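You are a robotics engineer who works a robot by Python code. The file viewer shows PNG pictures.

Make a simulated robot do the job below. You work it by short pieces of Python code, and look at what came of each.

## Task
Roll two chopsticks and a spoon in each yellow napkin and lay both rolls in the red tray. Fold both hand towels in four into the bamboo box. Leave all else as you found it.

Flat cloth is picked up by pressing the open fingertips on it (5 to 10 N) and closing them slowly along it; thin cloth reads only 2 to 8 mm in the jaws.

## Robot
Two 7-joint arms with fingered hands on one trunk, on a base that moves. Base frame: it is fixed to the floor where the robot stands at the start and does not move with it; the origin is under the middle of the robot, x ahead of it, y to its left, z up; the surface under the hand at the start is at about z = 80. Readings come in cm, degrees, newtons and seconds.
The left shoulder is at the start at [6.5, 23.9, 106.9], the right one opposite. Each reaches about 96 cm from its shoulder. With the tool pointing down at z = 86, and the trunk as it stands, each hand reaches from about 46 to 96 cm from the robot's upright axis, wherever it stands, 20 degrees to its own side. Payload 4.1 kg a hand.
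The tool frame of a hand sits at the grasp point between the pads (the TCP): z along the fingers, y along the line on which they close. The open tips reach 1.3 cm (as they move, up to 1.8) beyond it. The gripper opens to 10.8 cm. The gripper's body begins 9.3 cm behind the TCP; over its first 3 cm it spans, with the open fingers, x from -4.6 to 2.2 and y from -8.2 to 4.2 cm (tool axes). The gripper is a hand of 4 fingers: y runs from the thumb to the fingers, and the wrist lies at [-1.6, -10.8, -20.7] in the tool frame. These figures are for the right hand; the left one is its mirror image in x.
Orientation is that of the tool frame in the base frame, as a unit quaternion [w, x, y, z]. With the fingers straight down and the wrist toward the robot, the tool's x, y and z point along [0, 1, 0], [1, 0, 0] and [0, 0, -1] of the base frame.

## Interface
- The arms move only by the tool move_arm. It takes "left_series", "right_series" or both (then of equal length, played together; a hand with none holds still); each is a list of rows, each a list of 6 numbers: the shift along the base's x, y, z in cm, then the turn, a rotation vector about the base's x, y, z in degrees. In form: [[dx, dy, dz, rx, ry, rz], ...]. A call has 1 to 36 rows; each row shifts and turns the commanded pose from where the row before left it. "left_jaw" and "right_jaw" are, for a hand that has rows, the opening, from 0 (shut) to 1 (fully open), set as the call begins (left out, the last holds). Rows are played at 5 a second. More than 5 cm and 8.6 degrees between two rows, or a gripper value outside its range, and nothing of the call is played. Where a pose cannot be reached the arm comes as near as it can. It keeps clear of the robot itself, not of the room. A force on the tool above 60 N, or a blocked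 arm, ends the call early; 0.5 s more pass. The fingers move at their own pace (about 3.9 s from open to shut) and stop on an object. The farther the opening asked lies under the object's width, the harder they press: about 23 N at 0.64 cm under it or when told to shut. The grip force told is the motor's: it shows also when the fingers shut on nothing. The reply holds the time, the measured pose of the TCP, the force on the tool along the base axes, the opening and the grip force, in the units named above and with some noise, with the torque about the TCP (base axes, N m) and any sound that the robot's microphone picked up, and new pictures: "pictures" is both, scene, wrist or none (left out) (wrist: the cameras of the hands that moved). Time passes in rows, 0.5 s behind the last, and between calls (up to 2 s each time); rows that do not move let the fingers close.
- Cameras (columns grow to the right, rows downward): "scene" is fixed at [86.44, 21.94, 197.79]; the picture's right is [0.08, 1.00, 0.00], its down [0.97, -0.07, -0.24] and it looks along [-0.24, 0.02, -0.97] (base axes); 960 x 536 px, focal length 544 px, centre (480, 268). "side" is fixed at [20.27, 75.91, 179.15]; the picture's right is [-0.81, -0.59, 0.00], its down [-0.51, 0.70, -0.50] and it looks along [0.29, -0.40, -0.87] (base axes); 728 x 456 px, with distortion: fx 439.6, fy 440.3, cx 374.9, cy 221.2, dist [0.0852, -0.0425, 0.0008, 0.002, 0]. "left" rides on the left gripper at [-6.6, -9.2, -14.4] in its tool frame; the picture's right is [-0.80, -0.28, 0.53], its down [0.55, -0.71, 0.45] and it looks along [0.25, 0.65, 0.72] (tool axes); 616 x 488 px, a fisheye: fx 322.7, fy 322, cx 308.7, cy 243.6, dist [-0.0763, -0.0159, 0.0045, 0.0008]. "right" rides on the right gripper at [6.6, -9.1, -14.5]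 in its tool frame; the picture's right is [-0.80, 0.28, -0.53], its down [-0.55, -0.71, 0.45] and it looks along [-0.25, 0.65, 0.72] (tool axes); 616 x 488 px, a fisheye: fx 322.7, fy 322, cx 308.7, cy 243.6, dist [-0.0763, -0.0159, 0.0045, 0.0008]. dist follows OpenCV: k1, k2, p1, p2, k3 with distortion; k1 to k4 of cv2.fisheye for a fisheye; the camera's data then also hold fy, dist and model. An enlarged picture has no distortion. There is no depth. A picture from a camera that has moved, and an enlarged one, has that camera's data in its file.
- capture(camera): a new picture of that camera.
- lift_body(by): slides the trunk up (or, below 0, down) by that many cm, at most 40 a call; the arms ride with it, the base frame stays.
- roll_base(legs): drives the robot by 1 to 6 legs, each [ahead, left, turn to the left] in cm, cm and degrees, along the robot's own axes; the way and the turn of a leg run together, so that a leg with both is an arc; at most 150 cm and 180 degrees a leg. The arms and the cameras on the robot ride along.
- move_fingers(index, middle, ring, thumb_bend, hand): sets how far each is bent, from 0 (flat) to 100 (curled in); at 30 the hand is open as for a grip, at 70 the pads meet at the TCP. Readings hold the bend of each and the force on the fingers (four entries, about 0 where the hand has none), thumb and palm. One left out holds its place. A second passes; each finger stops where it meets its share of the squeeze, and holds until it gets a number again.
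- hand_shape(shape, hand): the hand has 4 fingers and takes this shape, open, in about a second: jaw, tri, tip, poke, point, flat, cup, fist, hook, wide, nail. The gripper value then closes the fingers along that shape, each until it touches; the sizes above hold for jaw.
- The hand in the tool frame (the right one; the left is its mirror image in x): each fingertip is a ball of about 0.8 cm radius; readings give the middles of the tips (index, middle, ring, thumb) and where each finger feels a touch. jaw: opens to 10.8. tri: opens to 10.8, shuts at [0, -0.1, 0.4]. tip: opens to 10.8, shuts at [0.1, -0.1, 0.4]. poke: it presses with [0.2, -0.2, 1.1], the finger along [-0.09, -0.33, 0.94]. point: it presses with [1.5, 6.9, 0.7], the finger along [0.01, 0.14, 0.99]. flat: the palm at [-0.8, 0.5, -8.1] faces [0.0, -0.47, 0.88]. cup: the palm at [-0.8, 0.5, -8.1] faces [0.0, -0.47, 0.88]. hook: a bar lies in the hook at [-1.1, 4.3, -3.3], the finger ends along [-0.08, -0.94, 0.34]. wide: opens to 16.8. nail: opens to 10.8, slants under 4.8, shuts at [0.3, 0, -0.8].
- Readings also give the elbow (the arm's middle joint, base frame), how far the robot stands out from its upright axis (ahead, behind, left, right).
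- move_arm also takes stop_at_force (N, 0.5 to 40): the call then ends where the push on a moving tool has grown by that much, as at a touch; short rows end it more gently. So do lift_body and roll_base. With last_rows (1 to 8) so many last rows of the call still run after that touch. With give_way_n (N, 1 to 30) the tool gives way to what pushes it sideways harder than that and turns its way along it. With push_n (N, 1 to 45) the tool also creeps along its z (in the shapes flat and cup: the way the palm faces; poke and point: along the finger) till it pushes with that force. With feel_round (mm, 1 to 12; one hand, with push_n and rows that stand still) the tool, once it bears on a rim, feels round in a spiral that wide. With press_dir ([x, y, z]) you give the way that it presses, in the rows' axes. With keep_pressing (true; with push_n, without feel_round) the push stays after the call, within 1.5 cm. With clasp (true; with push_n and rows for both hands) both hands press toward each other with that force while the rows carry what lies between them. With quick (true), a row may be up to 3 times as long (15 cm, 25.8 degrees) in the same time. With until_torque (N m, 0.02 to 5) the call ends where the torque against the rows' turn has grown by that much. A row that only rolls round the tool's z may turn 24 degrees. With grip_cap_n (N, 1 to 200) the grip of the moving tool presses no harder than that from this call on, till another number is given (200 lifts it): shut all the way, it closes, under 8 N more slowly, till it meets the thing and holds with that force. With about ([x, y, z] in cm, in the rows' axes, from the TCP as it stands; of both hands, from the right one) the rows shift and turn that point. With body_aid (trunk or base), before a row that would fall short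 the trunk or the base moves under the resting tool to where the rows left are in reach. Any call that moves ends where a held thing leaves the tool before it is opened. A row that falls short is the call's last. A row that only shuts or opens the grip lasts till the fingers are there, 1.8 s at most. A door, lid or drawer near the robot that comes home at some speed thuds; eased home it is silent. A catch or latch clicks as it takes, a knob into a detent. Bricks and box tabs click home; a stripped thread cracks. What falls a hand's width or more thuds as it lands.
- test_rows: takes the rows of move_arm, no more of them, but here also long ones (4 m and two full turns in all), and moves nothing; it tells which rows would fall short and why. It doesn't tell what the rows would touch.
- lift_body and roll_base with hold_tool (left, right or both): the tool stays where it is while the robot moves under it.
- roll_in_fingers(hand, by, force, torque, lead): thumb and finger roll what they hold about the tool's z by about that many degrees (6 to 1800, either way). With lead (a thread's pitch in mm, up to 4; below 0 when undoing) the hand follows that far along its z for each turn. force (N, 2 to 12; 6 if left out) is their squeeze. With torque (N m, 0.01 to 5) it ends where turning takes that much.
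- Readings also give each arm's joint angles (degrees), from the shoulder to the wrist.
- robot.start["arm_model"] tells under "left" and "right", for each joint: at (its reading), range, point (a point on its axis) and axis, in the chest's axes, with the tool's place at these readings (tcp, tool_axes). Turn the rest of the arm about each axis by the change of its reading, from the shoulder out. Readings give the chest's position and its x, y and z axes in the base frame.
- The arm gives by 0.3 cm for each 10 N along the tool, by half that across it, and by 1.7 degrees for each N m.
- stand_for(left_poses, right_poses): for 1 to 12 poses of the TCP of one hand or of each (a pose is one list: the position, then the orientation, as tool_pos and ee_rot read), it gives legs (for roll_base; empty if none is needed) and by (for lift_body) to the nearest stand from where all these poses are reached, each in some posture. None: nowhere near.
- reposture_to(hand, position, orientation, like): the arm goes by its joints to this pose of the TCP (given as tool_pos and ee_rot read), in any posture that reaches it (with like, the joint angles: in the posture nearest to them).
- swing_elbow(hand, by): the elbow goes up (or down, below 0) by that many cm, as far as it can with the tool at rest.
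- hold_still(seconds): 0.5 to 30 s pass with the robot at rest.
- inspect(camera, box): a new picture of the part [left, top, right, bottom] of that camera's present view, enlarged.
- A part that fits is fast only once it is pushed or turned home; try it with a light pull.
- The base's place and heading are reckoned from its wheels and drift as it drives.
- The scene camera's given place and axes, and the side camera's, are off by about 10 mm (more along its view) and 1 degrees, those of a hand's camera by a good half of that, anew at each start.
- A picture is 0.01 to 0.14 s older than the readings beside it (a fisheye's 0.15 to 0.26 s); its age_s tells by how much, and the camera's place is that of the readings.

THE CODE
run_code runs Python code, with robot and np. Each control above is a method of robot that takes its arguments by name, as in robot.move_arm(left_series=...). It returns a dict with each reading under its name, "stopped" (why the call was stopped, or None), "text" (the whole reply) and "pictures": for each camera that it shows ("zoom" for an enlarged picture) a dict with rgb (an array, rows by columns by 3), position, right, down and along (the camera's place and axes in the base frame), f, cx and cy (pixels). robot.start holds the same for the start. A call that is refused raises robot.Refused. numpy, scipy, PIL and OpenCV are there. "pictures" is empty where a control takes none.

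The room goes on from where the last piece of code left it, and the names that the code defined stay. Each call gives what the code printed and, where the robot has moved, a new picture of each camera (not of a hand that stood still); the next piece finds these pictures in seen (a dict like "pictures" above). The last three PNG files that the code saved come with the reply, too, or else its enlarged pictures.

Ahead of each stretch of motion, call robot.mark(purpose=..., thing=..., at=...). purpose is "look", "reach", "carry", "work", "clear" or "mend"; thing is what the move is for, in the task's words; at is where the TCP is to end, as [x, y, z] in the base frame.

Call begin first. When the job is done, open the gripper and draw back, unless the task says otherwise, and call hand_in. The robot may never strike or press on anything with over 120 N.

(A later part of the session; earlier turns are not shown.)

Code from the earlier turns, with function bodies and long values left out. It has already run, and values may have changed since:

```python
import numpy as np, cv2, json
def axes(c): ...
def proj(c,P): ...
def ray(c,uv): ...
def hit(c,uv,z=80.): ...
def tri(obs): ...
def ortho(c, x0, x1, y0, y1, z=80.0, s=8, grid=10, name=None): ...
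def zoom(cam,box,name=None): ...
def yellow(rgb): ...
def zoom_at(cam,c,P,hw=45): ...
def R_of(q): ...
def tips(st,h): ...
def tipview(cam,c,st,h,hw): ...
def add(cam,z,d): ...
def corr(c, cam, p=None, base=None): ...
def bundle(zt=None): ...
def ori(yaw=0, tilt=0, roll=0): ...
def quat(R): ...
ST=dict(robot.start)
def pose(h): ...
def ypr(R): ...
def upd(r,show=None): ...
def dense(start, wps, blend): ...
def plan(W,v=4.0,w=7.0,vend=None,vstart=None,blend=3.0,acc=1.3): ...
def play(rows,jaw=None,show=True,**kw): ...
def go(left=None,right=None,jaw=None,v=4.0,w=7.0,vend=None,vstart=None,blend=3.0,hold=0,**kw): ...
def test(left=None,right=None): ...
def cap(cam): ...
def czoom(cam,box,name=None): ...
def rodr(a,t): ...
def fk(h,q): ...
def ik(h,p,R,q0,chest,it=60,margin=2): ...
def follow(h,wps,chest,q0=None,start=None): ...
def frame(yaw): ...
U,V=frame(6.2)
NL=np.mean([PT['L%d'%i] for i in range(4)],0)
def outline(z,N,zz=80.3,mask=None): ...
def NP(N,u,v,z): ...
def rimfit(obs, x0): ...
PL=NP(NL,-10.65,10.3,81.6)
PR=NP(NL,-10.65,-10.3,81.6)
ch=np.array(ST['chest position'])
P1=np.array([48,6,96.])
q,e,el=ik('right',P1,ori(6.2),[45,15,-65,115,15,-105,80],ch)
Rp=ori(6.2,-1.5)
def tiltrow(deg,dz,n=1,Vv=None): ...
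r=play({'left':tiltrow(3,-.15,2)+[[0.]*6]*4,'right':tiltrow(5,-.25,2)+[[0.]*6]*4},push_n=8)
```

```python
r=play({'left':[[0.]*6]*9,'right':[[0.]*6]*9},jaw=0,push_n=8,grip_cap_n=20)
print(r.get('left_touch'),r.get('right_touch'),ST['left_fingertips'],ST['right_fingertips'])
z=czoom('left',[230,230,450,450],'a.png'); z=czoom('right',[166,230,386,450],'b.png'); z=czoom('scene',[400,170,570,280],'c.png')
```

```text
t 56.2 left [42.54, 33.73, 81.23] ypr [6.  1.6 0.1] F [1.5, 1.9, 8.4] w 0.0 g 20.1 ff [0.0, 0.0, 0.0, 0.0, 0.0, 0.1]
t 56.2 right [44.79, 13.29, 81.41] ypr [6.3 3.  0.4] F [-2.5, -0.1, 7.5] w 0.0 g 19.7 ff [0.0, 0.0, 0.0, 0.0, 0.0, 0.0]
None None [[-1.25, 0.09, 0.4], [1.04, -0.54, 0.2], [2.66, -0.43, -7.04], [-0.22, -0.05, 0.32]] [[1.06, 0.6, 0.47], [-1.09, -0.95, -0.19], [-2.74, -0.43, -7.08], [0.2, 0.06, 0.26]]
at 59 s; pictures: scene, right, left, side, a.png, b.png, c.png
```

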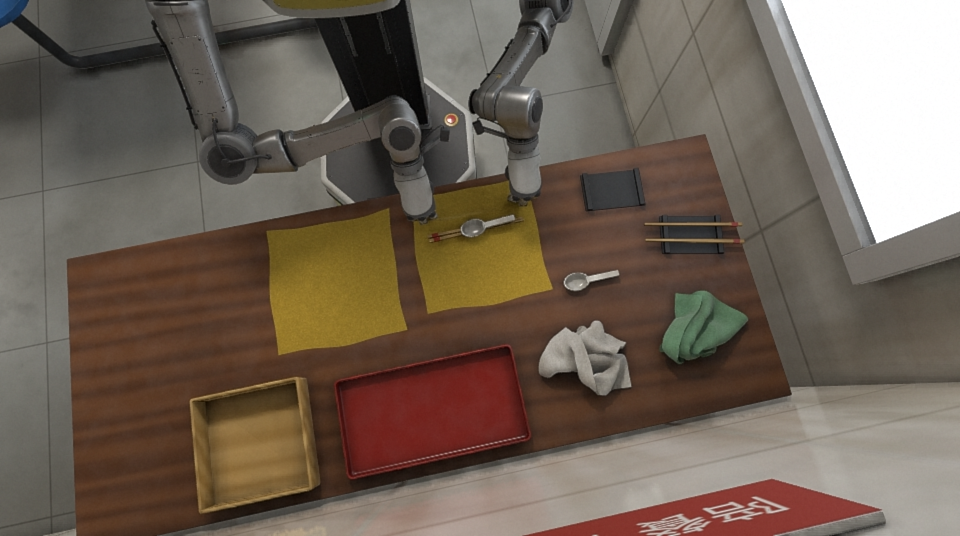

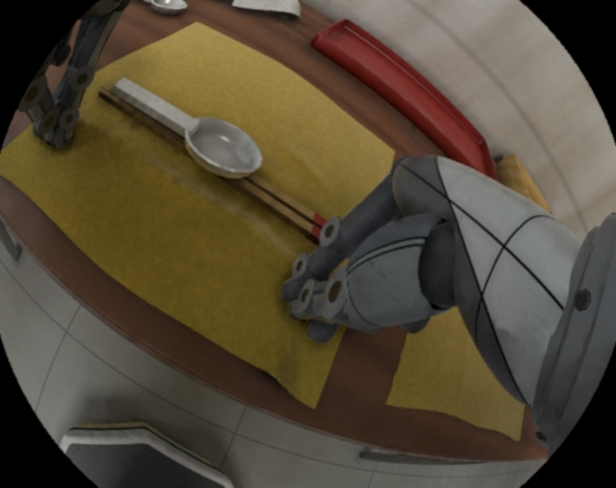

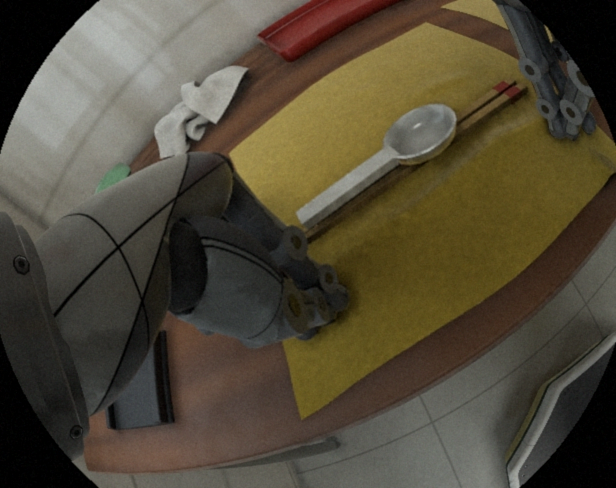

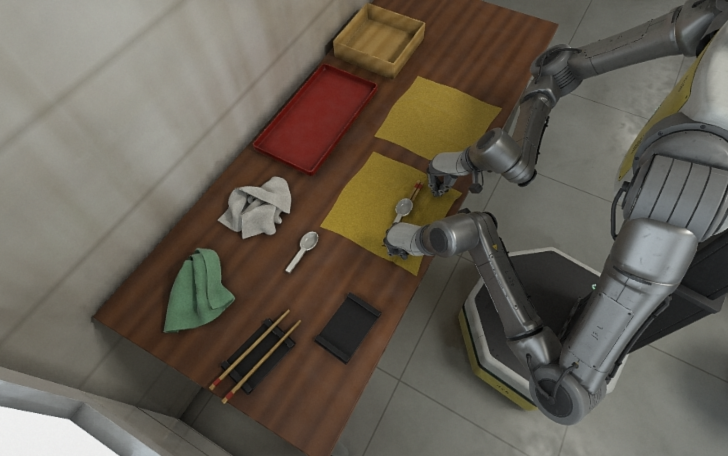

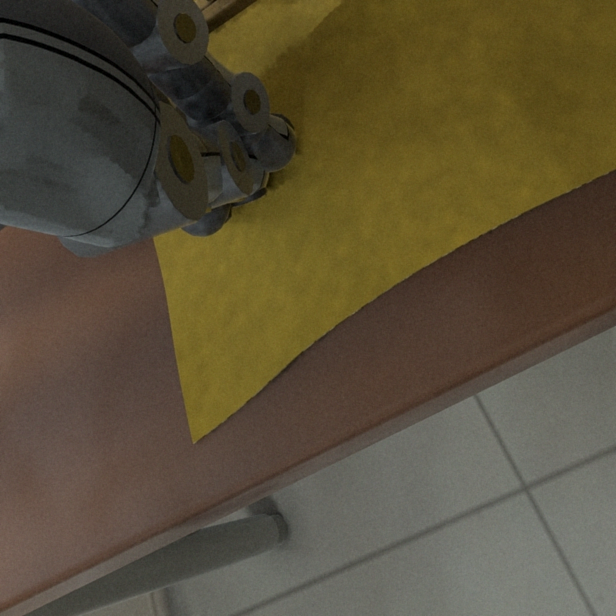

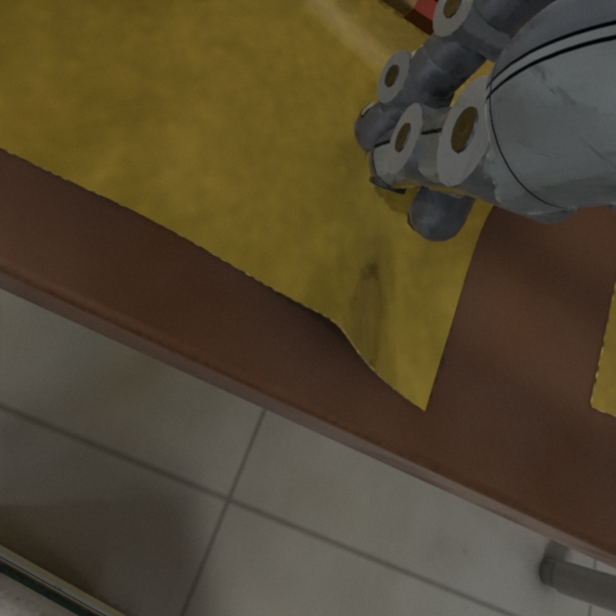

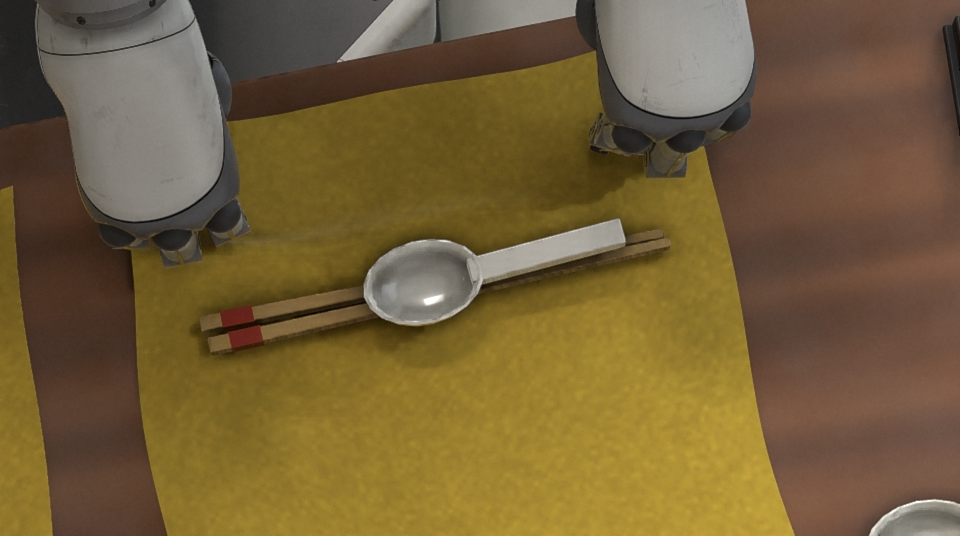

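```python
z=czoom('right',[10,70,120,180],'a.png'); z2=czoom('left',[510,60,615,165],'b.png'); z3=czoom('side',[360,150,480,280],'c.png')
```

```text
at 64 s; pictures: a.png, b.png, c.png
```

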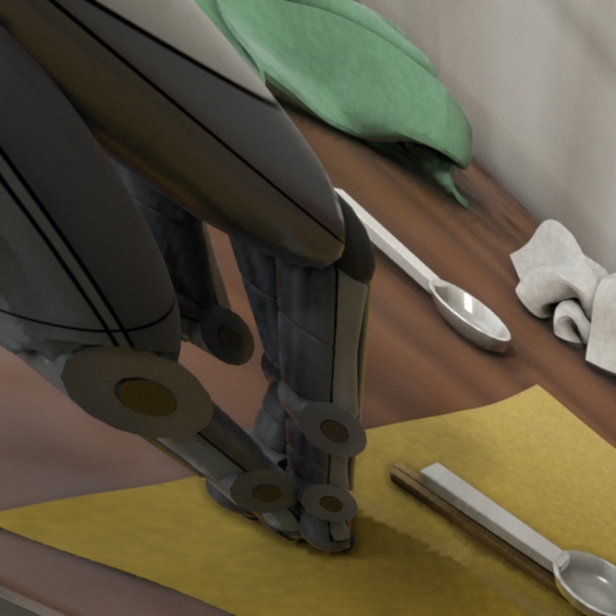

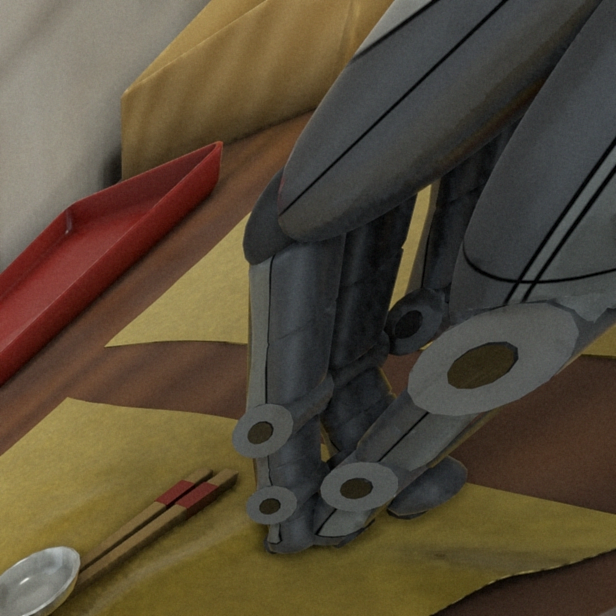

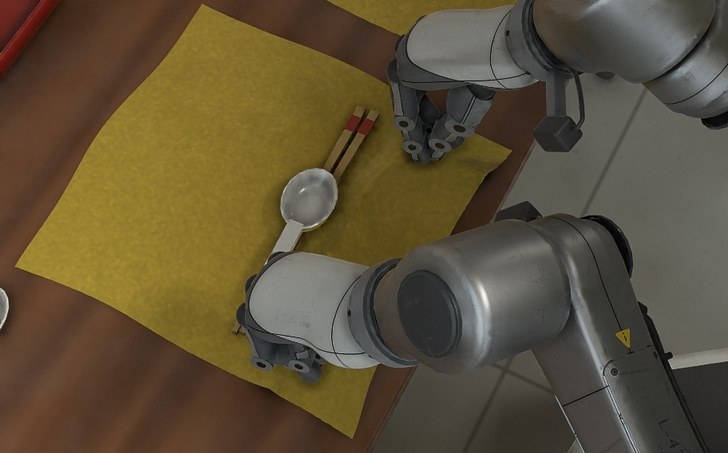

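```python
robot.mark(purpose='mend',thing='near edge of the left yellow napkin',at=(PL+[0,0,2]).round(1).tolist())
r=go(left=[(PL+[0,0,1.8],ori(6.2,0))],right=[(PR+[0,0,1.8],ori(6.2,0))],v=.7,vend=.5)
print(ST['left_fingertips'],ST['right_fingertips'])
z=czoom('right',[10,50,140,180],'a.png'); z2=czoom('left',[490,40,615,165],'b.png'); z3=czoom('scene',[400,170,570,330],'c.png')
```

```text
t 65.8 left [42.58, 33.64, 83.04] ypr [6.3 0.3 0. ] F [1.8, -0.7, -1.5] w 0.0 g 2.4 ff [0.0, 0.0, 0.0, 0.1, 0.0, 0.0]
t 65.8 right [44.85, 13.12, 83.12] ypr [ 6.2  0.4 -0.4] F [-1.7, -0.8, -0.7] w 0.0 g 2.7 ff [0.1, 0.1, 0.0, 0.0, 0.0, 0.1]
[[-1.09, 0.4, 0.45], [1.03, -0.24, 0.13], [2.73, -0.72, -6.13], [-0.23, -0.34, 0.33]] [[1.06, 0.6, 0.47], [-1.03, -0.31, 0.07], [-2.67, -0.56, -6.25], [0.21, -0.33, 0.05]]
at 66 s; pictures: scene, right, left, side, a.png, b.png, c.png
```

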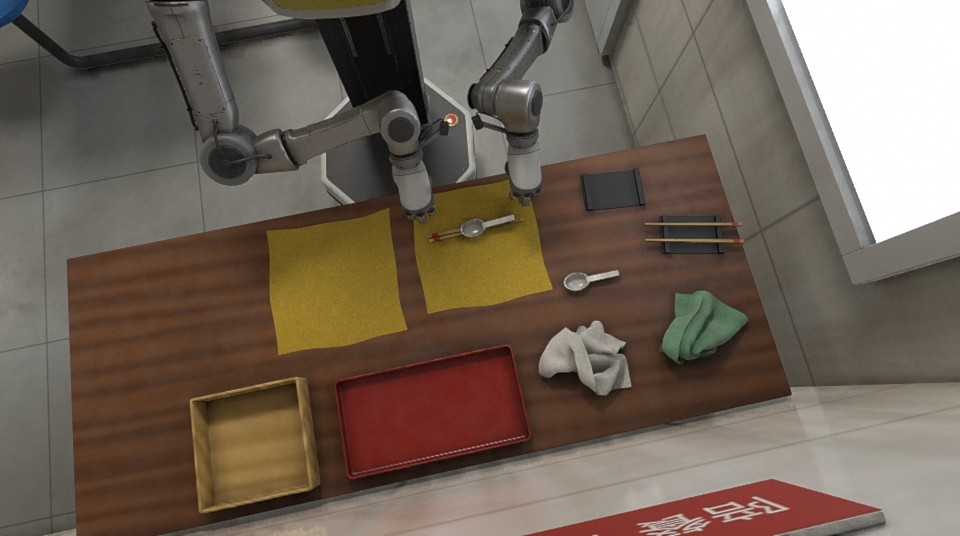

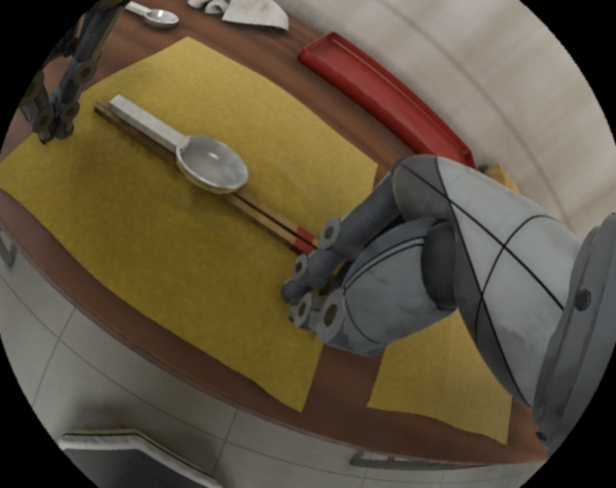

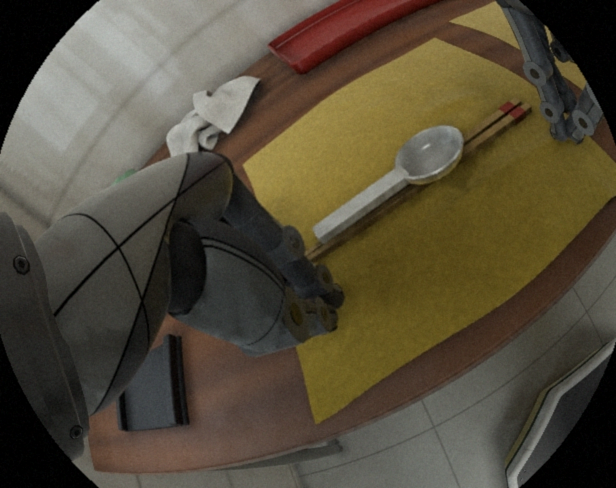

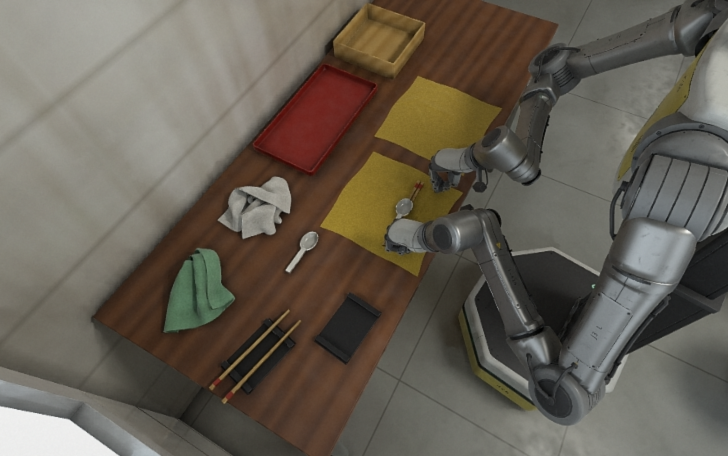

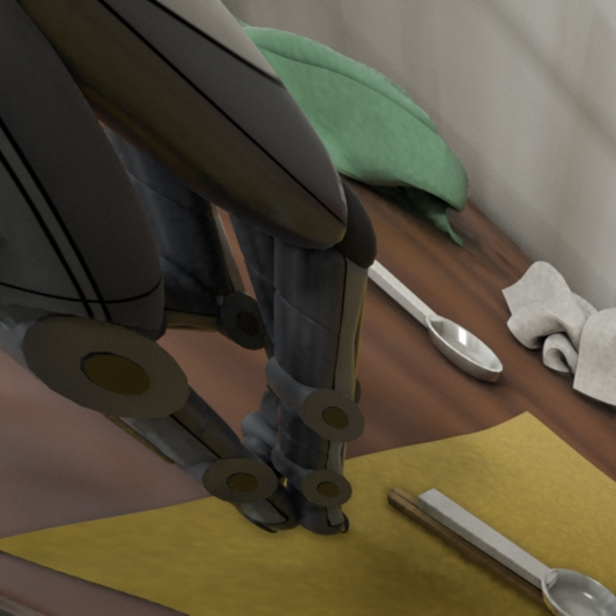

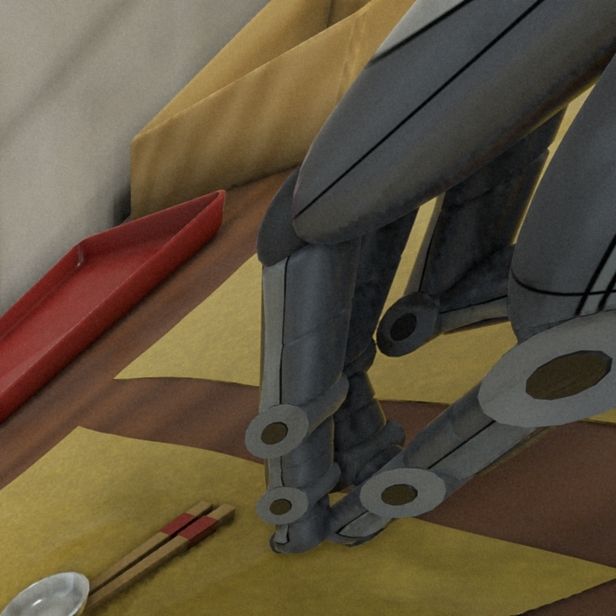

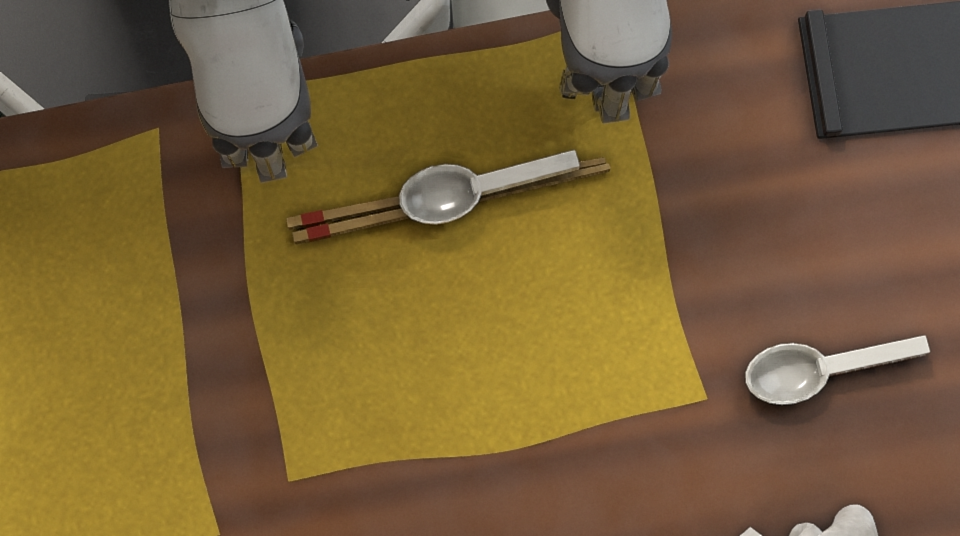

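```python
for h in('left','right'):
    upd(robot.move_fingers(index=52,middle=52,thumb_bend=63,hand=h),[h]); print(ST[h+'_fingertips'],ST[h+'_bend'])
zl_=czoom('left',[230,250,480,480],'a.png'); zr_=czoom('right',[136,250,386,480],'b.png')
for zz in(zl_,zr_):
    m=yellow(zz['rgb']); vv,uu=np.nonzero(m); w=hit(zz,np.c_[uu,vv],80.2)-NL; u=w@U; v=w@V
    print([(v0,round(float(np.percentile(u[abs(v-v0)<.2],.05)),2)) for v0 in(-12,-11,-10,-9,-5,5,9,10,11,12) if (abs(v-v0)<.2).any()])
print('table edge',[( (p-NL)@U,(p-NL)@V) for p in hit(z3,[(0,116),(600,0)],80)])
```

```text
t 67.7 left [42.58, 33.64, 83.02] ypr [6.3 0.3 0. ] F [1.9, -0.7, -1.4] w 1.94 g 0.1 ff [0.0, 0.1, 0.0, 0.0, 0.0, 0.0]
[[-0.66, 1.5, 0.69], [0.98, 2.93, 0.44], [2.74, -0.71, -6.15], [0.15, -1.78, 0.26]] [58.0, 55.0, 96.0, 62.0]
t 69.0 right [44.84, 13.12, 83.09] ypr [ 6.2  0.4 -0.4] F [-1.7, -0.8, -0.7] w 3.02 g 0.0 ff [0.0, 0.0, 0.1, 0.1, 0.1, 0.0]
[[0.8, 2.65, 0.69], [-1.05, 2.8, 0.37], [-2.75, -0.58, -6.52], [-0.04, -1.78, 0.23]] [55.0, 55.0, 99.0, 61.0]
[(5, -15.05), (9, -15.35), (10, -15.53), (11, -15.78), (12, -16.02)]
[(-12, -15.74), (-11, -15.53), (-10, -15.28), (-9, -15.24), (-5, -15.16)]
table edge [(np.float64(-16.637999210284807), np.float64(-29.31205406532545)), (np.float64(-17.3219556897912), np.float64(12.818234368699553))]
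at 69 s; pictures: scene, right, left, side, a.png, b.png
```

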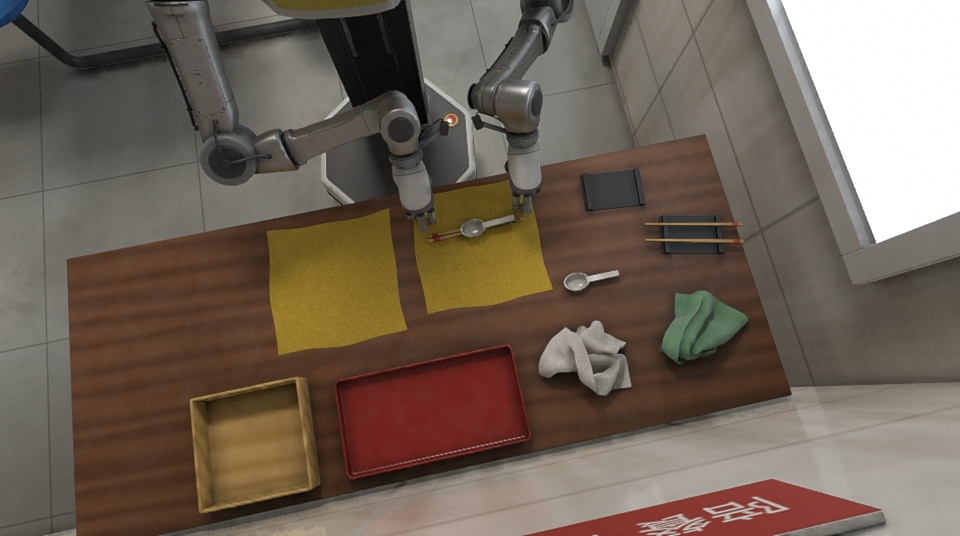

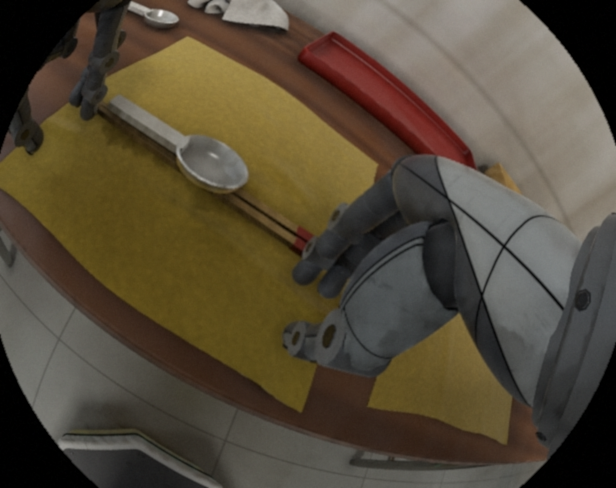

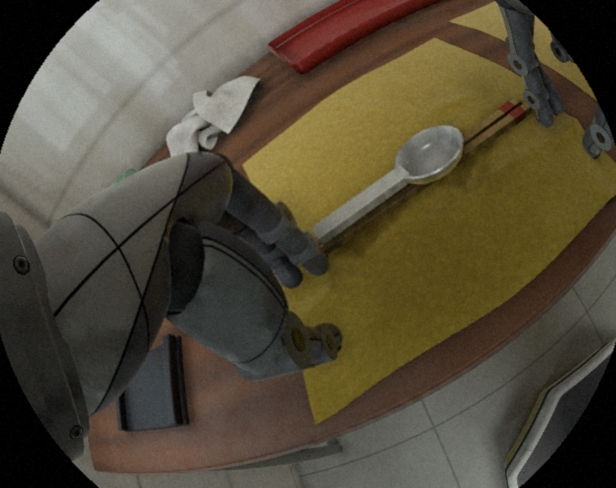

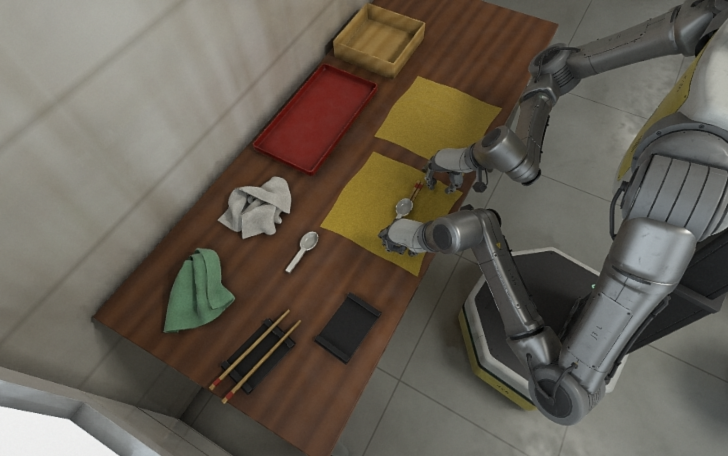

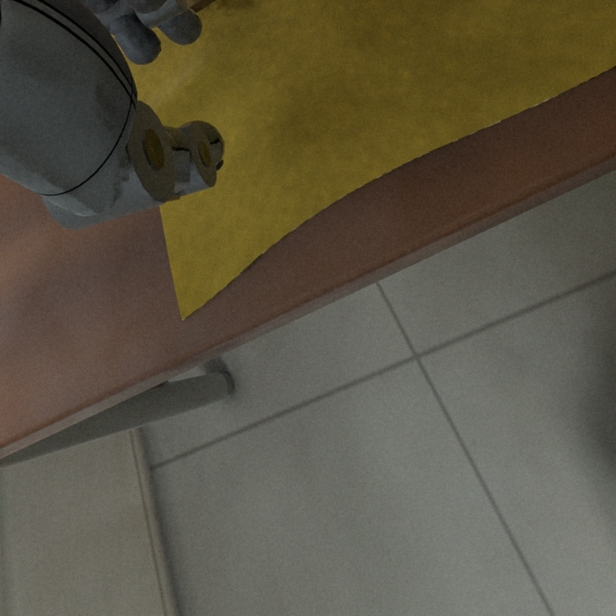

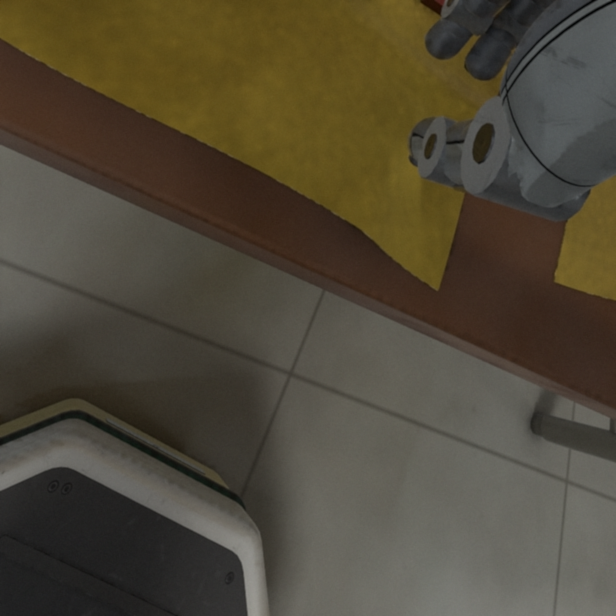

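```python
PL=NP(NL,-12.85,10.3,81.6); PR=NP(NL,-12.65,-10.3,81.6); Rp=ori(6.2,-1.5)
robot.mark(purpose='mend',thing='pinch the near edge of the left yellow napkin',at=PL.round(1).tolist())
r=go(left=[(PL+[0,0,1.2],Rp),(PL,Rp)],right=[(PR+[0,0,1.2],Rp),(PR,Rp)],v=1.0,vend=.4)
r=play({'left':[[0.]*6]*6,'right':[[0.]*6]*6},push_n=9)
print(r.get('left_touch'),r.get('right_touch'),ST['left_fingertips'],ST['right_fingertips'])
for h in('left','right'):
    upd(robot.move_fingers(index=72,middle=72,hand=h),[h]); print(ST[h+'_fingertips'],ST[h+'_bend'])
z=czoom('right',[10,70,140,200],'a.png'); z2=czoom('left',[490,60,615,185],'b.png'); z3=czoom('scene',[400,170,570,280],'c.png')
```

```text
t 70.4 left [40.39, 33.46, 81.62] ypr [ 6.3 -1.5 -0. ] F [1.2, -0.4, 2.6] w 3.62 g 0.0 ff [0.1, 0.0, 0.0, 0.1, 0.1, 0.1]
t 70.4 right [42.81, 13.02, 81.62] ypr [ 6.2 -1.7 -0. ] F [-2.4, 0.0, 2.4] w 3.65 g 0.1 ff [0.0, 0.0, 0.0, 0.0, 0.0, 0.1]
t 72.1 left [40.44, 33.44, 81.3] ypr [ 6.3 -1.4  0. ] F [1.5, 0.6, 8.0] w 3.65 g 1.5 ff [0.0, 0.0, 0.0, 0.0, 3.7, 0.0]
t 72.1 right [42.82, 13.02, 81.29] ypr [ 6.2 -1.5 -0. ] F [-3.8, -0.4, 6.7] w 3.51 g 0.4 ff [0.1, 0.0, 0.0, 0.1, 1.0, 0.0]
[None, None, None, [-0.22, -2.07, 1.25]] [None, None, None, [0.42, -1.98, 1.25]] [[-0.91, 3.21, 0.5], [1.07, 3.14, 0.47], [2.74, -0.71, -6.15], [0.17, -1.9, 0.16]] [[0.94, 3.19, 0.47], [-1.03, 3.17, 0.39], [-2.75, -0.58, -6.52], [-0.03, -1.67, 0.28]]
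t 73.5 left [40.4, 33.4, 81.36] ypr [ 6.3 -1.7 -0. ] F [1.5, 0.7, 8.0] w 1.13 g 2.0 ff [0.0, 0.1, 0.0, 0.0, 4.2, 0.1]
[[-0.85, 0.77, 0.3], [1.01, 0.62, 0.13], [2.74, -0.71, -6.15], [-0.03, -1.7, 0.26]] [70.0, 71.0, 97.0, 63.0]
t 75.1 right [42.83, 12.99, 81.22] ypr [ 6.2 -1.9 -0. ] F [-1.7, -0.4, 4.1] w 1.04 g 0.2 ff [0.1, 0.0, 0.0, 0.0, 0.6, 0.0]
[[0.95, 0.77, 0.32], [-0.97, 0.68, 0.18], [-2.75, -0.58, -6.52], [0.03, -1.6, 0.13]] [70.0, 71.0, 99.0, 61.0]
at 75 s; pictures: scene, right, left, side, a.png, b.png, c.png
```

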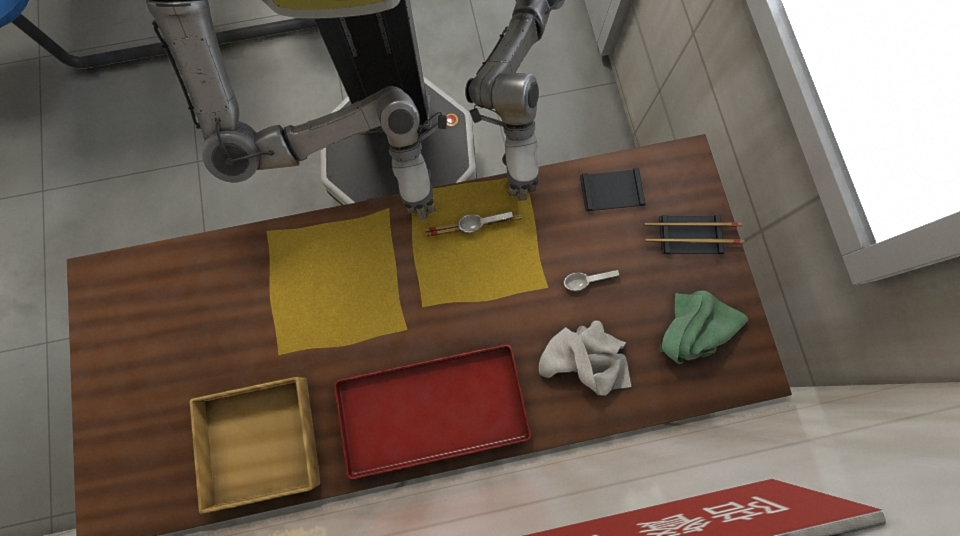

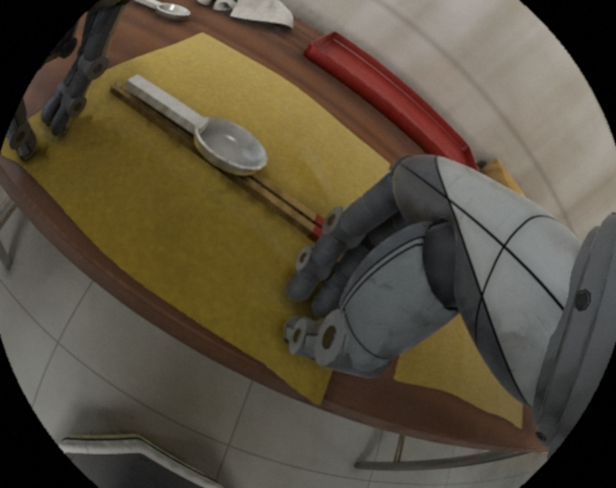

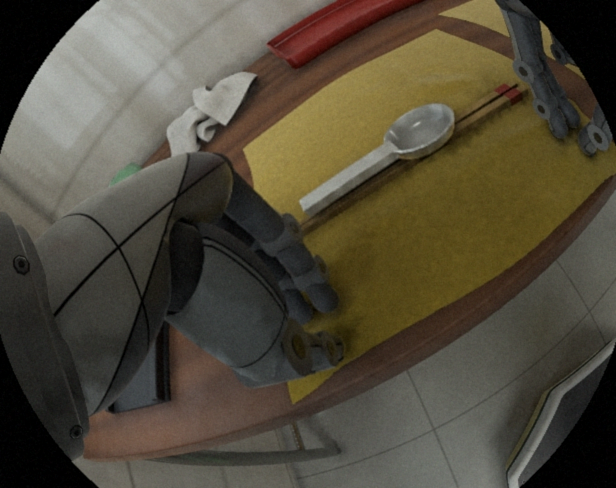

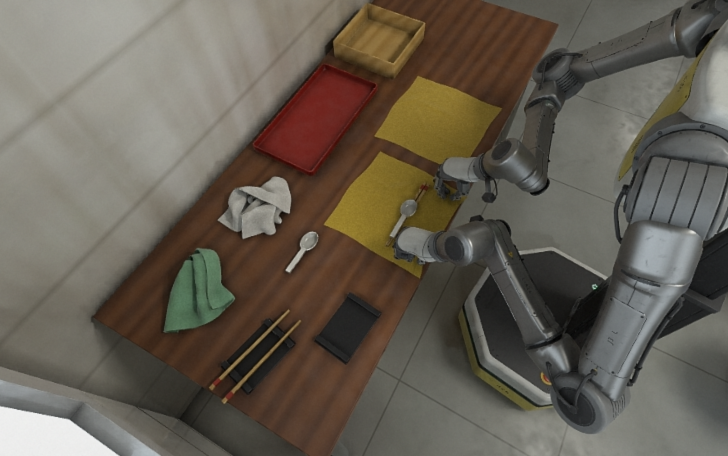

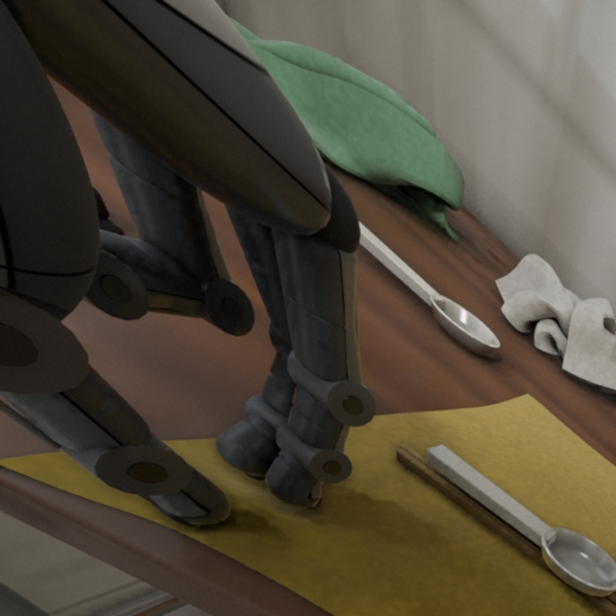

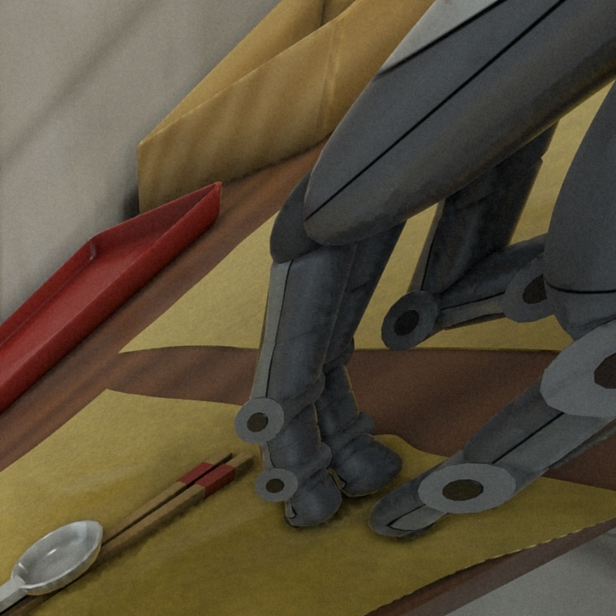

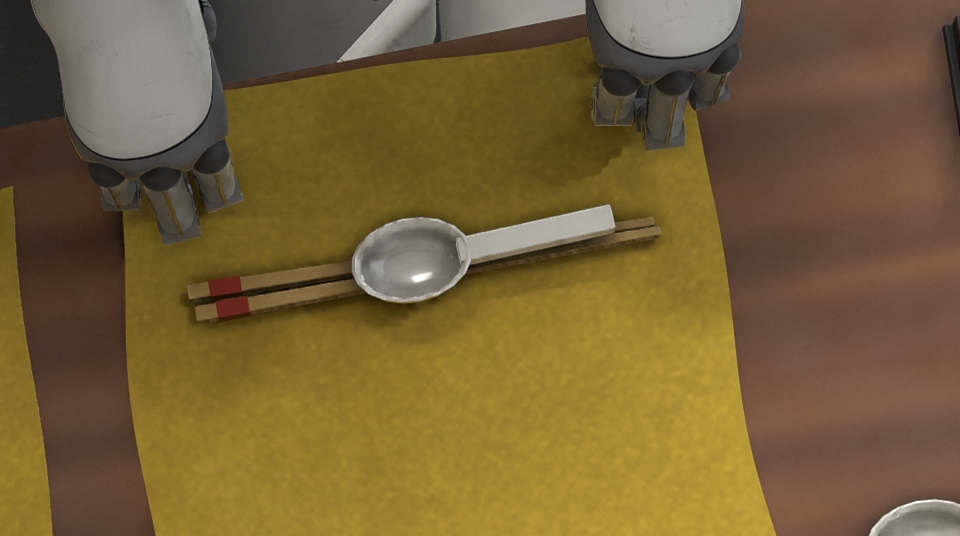

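```python
def uv_(p,N=None): p=np.atleast_2d(p)-(NL if N is None else N); return np.c_[p@U,p@V].round(2)
zl_=czoom('left',[230,250,480,480],'a.png'); zr_=czoom('right',[136,250,386,480],'b.png')
def edges(zz,N,vs,zc=80.2):
    m=yellow(zz['rgb']); vv,uu=np.nonzero(m); w=hit(zz,np.c_[uu,vv],zc)-N; u=w@U; v=w@V
    return [(v0,round(float(np.percentile(u[abs(v-v0)<.2],.05)),2),round(float(np.percentile(u[abs(v-v0)<.2],99.95)),2)) for v0 in vs if (abs(v-v0)<.2).any()]
for zz in(zl_,zr_): print(edges(zz,NL,(-13,-12,-11,-10,-9,-8,-5,5,8,9,10,11,12)))
print('sticks',uv_(hit(z3,[(192,302),(657,228)],80.9)))
def tcp_for(Fpos,R,f=(0,0.72,0.25)): return np.array(Fpos)-R.apply(f)
for tl in(-40,-48):
    Rt=ori(7,tl)
    print(tl,test(left=[(tcp_for(NP(NL,-13.3,10.3,82),Rt),Rt),(tcp_for(NP(NL,-16.8,10.3,80.9),Rt),Rt),(NP(NL,-12,10.3,86),ori(7,5)),(NP(NL,-7,10.3,83),ori(7,50))],
           right=[(tcp_for(NP(NL,-14,-10.5,82),Rt),Rt),(tcp_for(NP(NL,-16.4,-10.5,80.9),Rt),Rt),(NP(NL,-12,-10.5,86),ori(7,5)),(NP(NL,-7,-10.5,83),ori(7,50))]))
```

```text
[(5, -16.04, -10.95), (8, -16.0, -8.62), (9, -13.84, -7.86), (10, -16.15, -12.71), (11, -16.4, -10.42), (12, -16.73, -12.7)]
[(-13, -17.49, -15.64), (-12, -17.33, -15.34), (-11, -17.12, -9.96), (-10, -16.81, -12.92), (-9, -16.64, -8.3), (-8, -16.58, -8.88), (-5, -16.5, -11.22)]
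sticks [[ -6.27 -11.35]
 [ -5.78  10.48]]
-40 every row is in reach
left fingertips at the last pose, as now bent (base frame): [[46.2, 33.2, 82.4], [46.2, 35.1, 82.4], [50.1, 37.2, 87.2], [44.4, 33.9, 84.1]]
right fingertips at the last pose, as now bent (base frame): [[48.5, 14.3, 82.5], [48.8, 12.5, 82.7], [53.4, 11.3, 87.6], [47.4, 13.3, 84.0]]
-48 every row is in reach
left fingertips at the last pose, as now bent (base frame): [[46.2, 33.2, 82.4], [46.2, 35.1, 82.4], [50.1, 37.2, 87.2], [44.4, 33.9, 84.1]]
right fingertips at the last pose, as now bent (base frame): [[48.5, 14.3, 82.5], [48.8, 12.5, 82.7], [53.4, 11.3, 87.6], [47.4, 13.3, 84.0]]
at 75 s; pictures: scene, side, a.png, b.png
```

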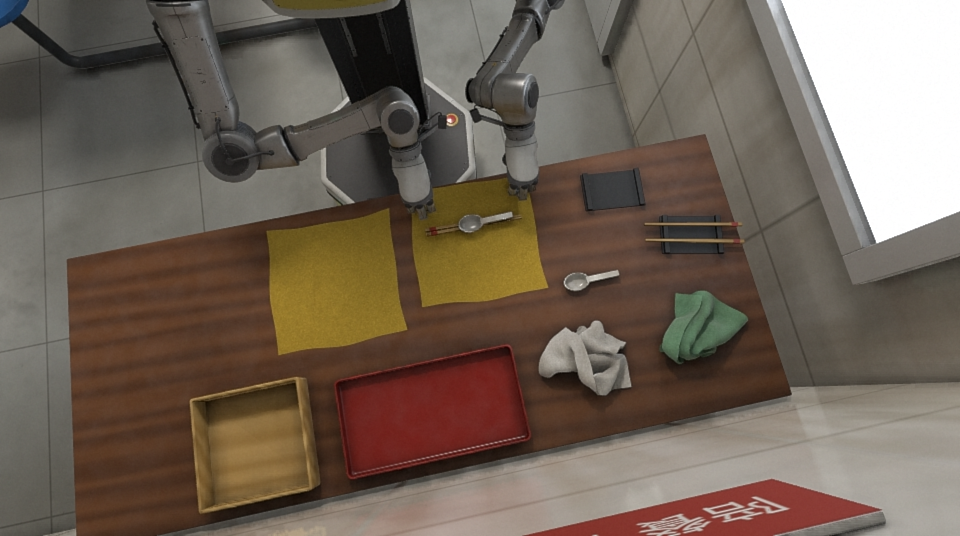

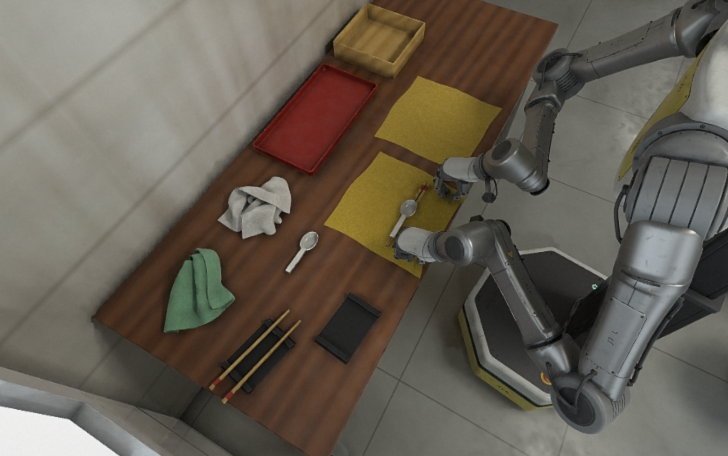

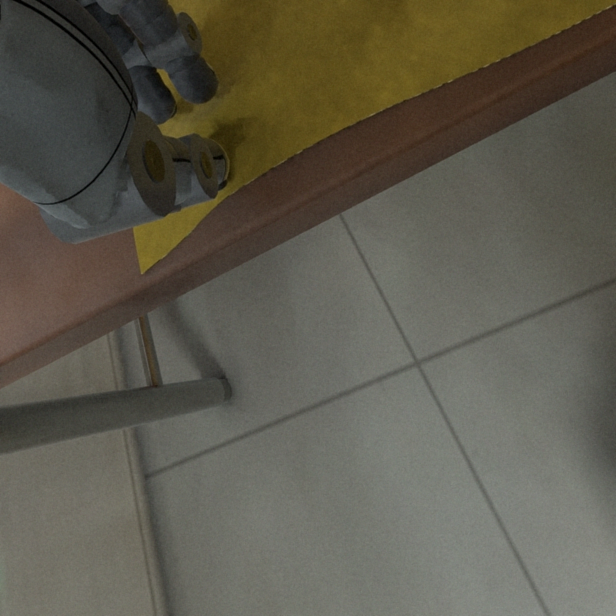

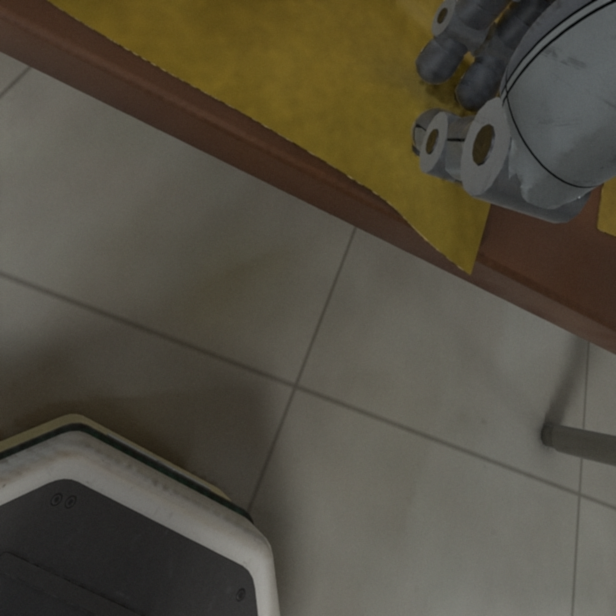

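```python
print('edge L',uv_(hit(zl_,[(0,355),(616,48)],80)),'edge R',uv_(hit(zr_,[(0,18),(616,315)],80)))
robot.mark(purpose='mend',thing='grip the near edge of the left yellow napkin at the table edge',at=NP(NL,-17,10.3,80.7).round(1).tolist())
pl,pr=pose('left')[0],pose('right')[0]
r=go(left=[(pl+[0,0,1.3],ori(6.5,-2))],right=[(pr+[0,0,1.3],ori(6.5,-2))],v=1.0)
for h in('left','right'): upd(robot.move_fingers(thumb_bend=35,hand=h))
Rt=ori(7,-28)
r=go(left=[(tcp_for(NP(NL,-13.5,10.3,82.4),Rt),Rt),(tcp_for(NP(NL,-13.5,10.3,81.1),Rt),Rt)],right=[(tcp_for(NP(NL,-14.25,-10.5,82.4),Rt),Rt),(tcp_for(NP(NL,-14.25,-10.5,81.1),Rt),Rt)],v=2.5,w=6,vend=.4,blend=1.5)
r=play({'left':[[0.]*6]*5,'right':[[0.]*6]*5},push_n=6,press_dir=[0,0,-1])
for h in('left','right'): T_=tips(ST,h); print(h,uv_(T_),T_[:,2].round(2),r.get(h+'_touch'))
z=czoom('right',[10,70,140,200],'a.png'); z2=czoom('left',[490,60,615,185],'b.png')
```

```text
edge L [[-17.31  20.71]
 [-17.41  -1.18]] edge R [[-17.29   1.88]
 [-16.33 -20.15]]
STOPPED: stopped in row 2 (right hand): the held thing left the tool; the commanded pose is now the measured one
t 76.2 left [40.37, 33.49, 82.37] ypr [ 6.3 -2.   0.3] F [2.0, -0.8, 0.6] w 0.64 g 0.0 ff [0.0, 0.0, 0.0, 0.0, 0.0, 0.0]
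t 76.2 right [42.78, 13.04, 82.47] ypr [ 6.2 -1.7 -0. ] F [-1.3, -0.7, 1.9] w 0.29 g 0.0 ff [0.0, 0.0, 0.0, 0.1, 0.0, 0.1]
t 80.2 left [38.91, 33.32, 80.95] ypr [  7.1 -27.8   0.2] F [-0.2, -1.0, 2.3] w 4.35 g 0.1 ff [0.0, 0.0, 0.0, 0.2, 0.1, 0.0]
t 80.2 right [40.54, 12.55, 80.95] ypr [  7.2 -27.9  -0.2] F [-2.4, 0.1, 2.6] w 4.47 g 0.0 ff [0.0, 0.0, 0.1, 0.1, 0.2, 0.0]
t 81.7 left [38.94, 33.34, 80.78] ypr [  7.2 -27.9   0.1] F [-0.5, -1.7, 5.3] w 4.44 g 0.1 ff [0.2, 0.0, 0.0, 0.0, 0.0, 0.0]
t 81.7 right [40.5, 12.51, 80.79] ypr [  7.2 -28.1  -0. ] F [-2.8, 0.3, 5.1] w 4.44 g 0.4 ff [1.1, 0.0, 0.0, 0.1, 0.1, 0.1]
left [[-14.02   9.57]
 [-14.03  11.28]
 [-17.85  13.01]
 [-19.02  10.83]] [80.78 80.96 85.89 77.98] None
right [[-14.76  -9.74]
 [-14.68 -11.47]
 [-18.54 -13.35]
 [-19.7  -11.37]] [80.86 80.91 86.27 77.97] [[1.3, 0.19, 1.06], None, None, None]
at 82 s; pictures: scene, right, left, side, a.png, b.png
```

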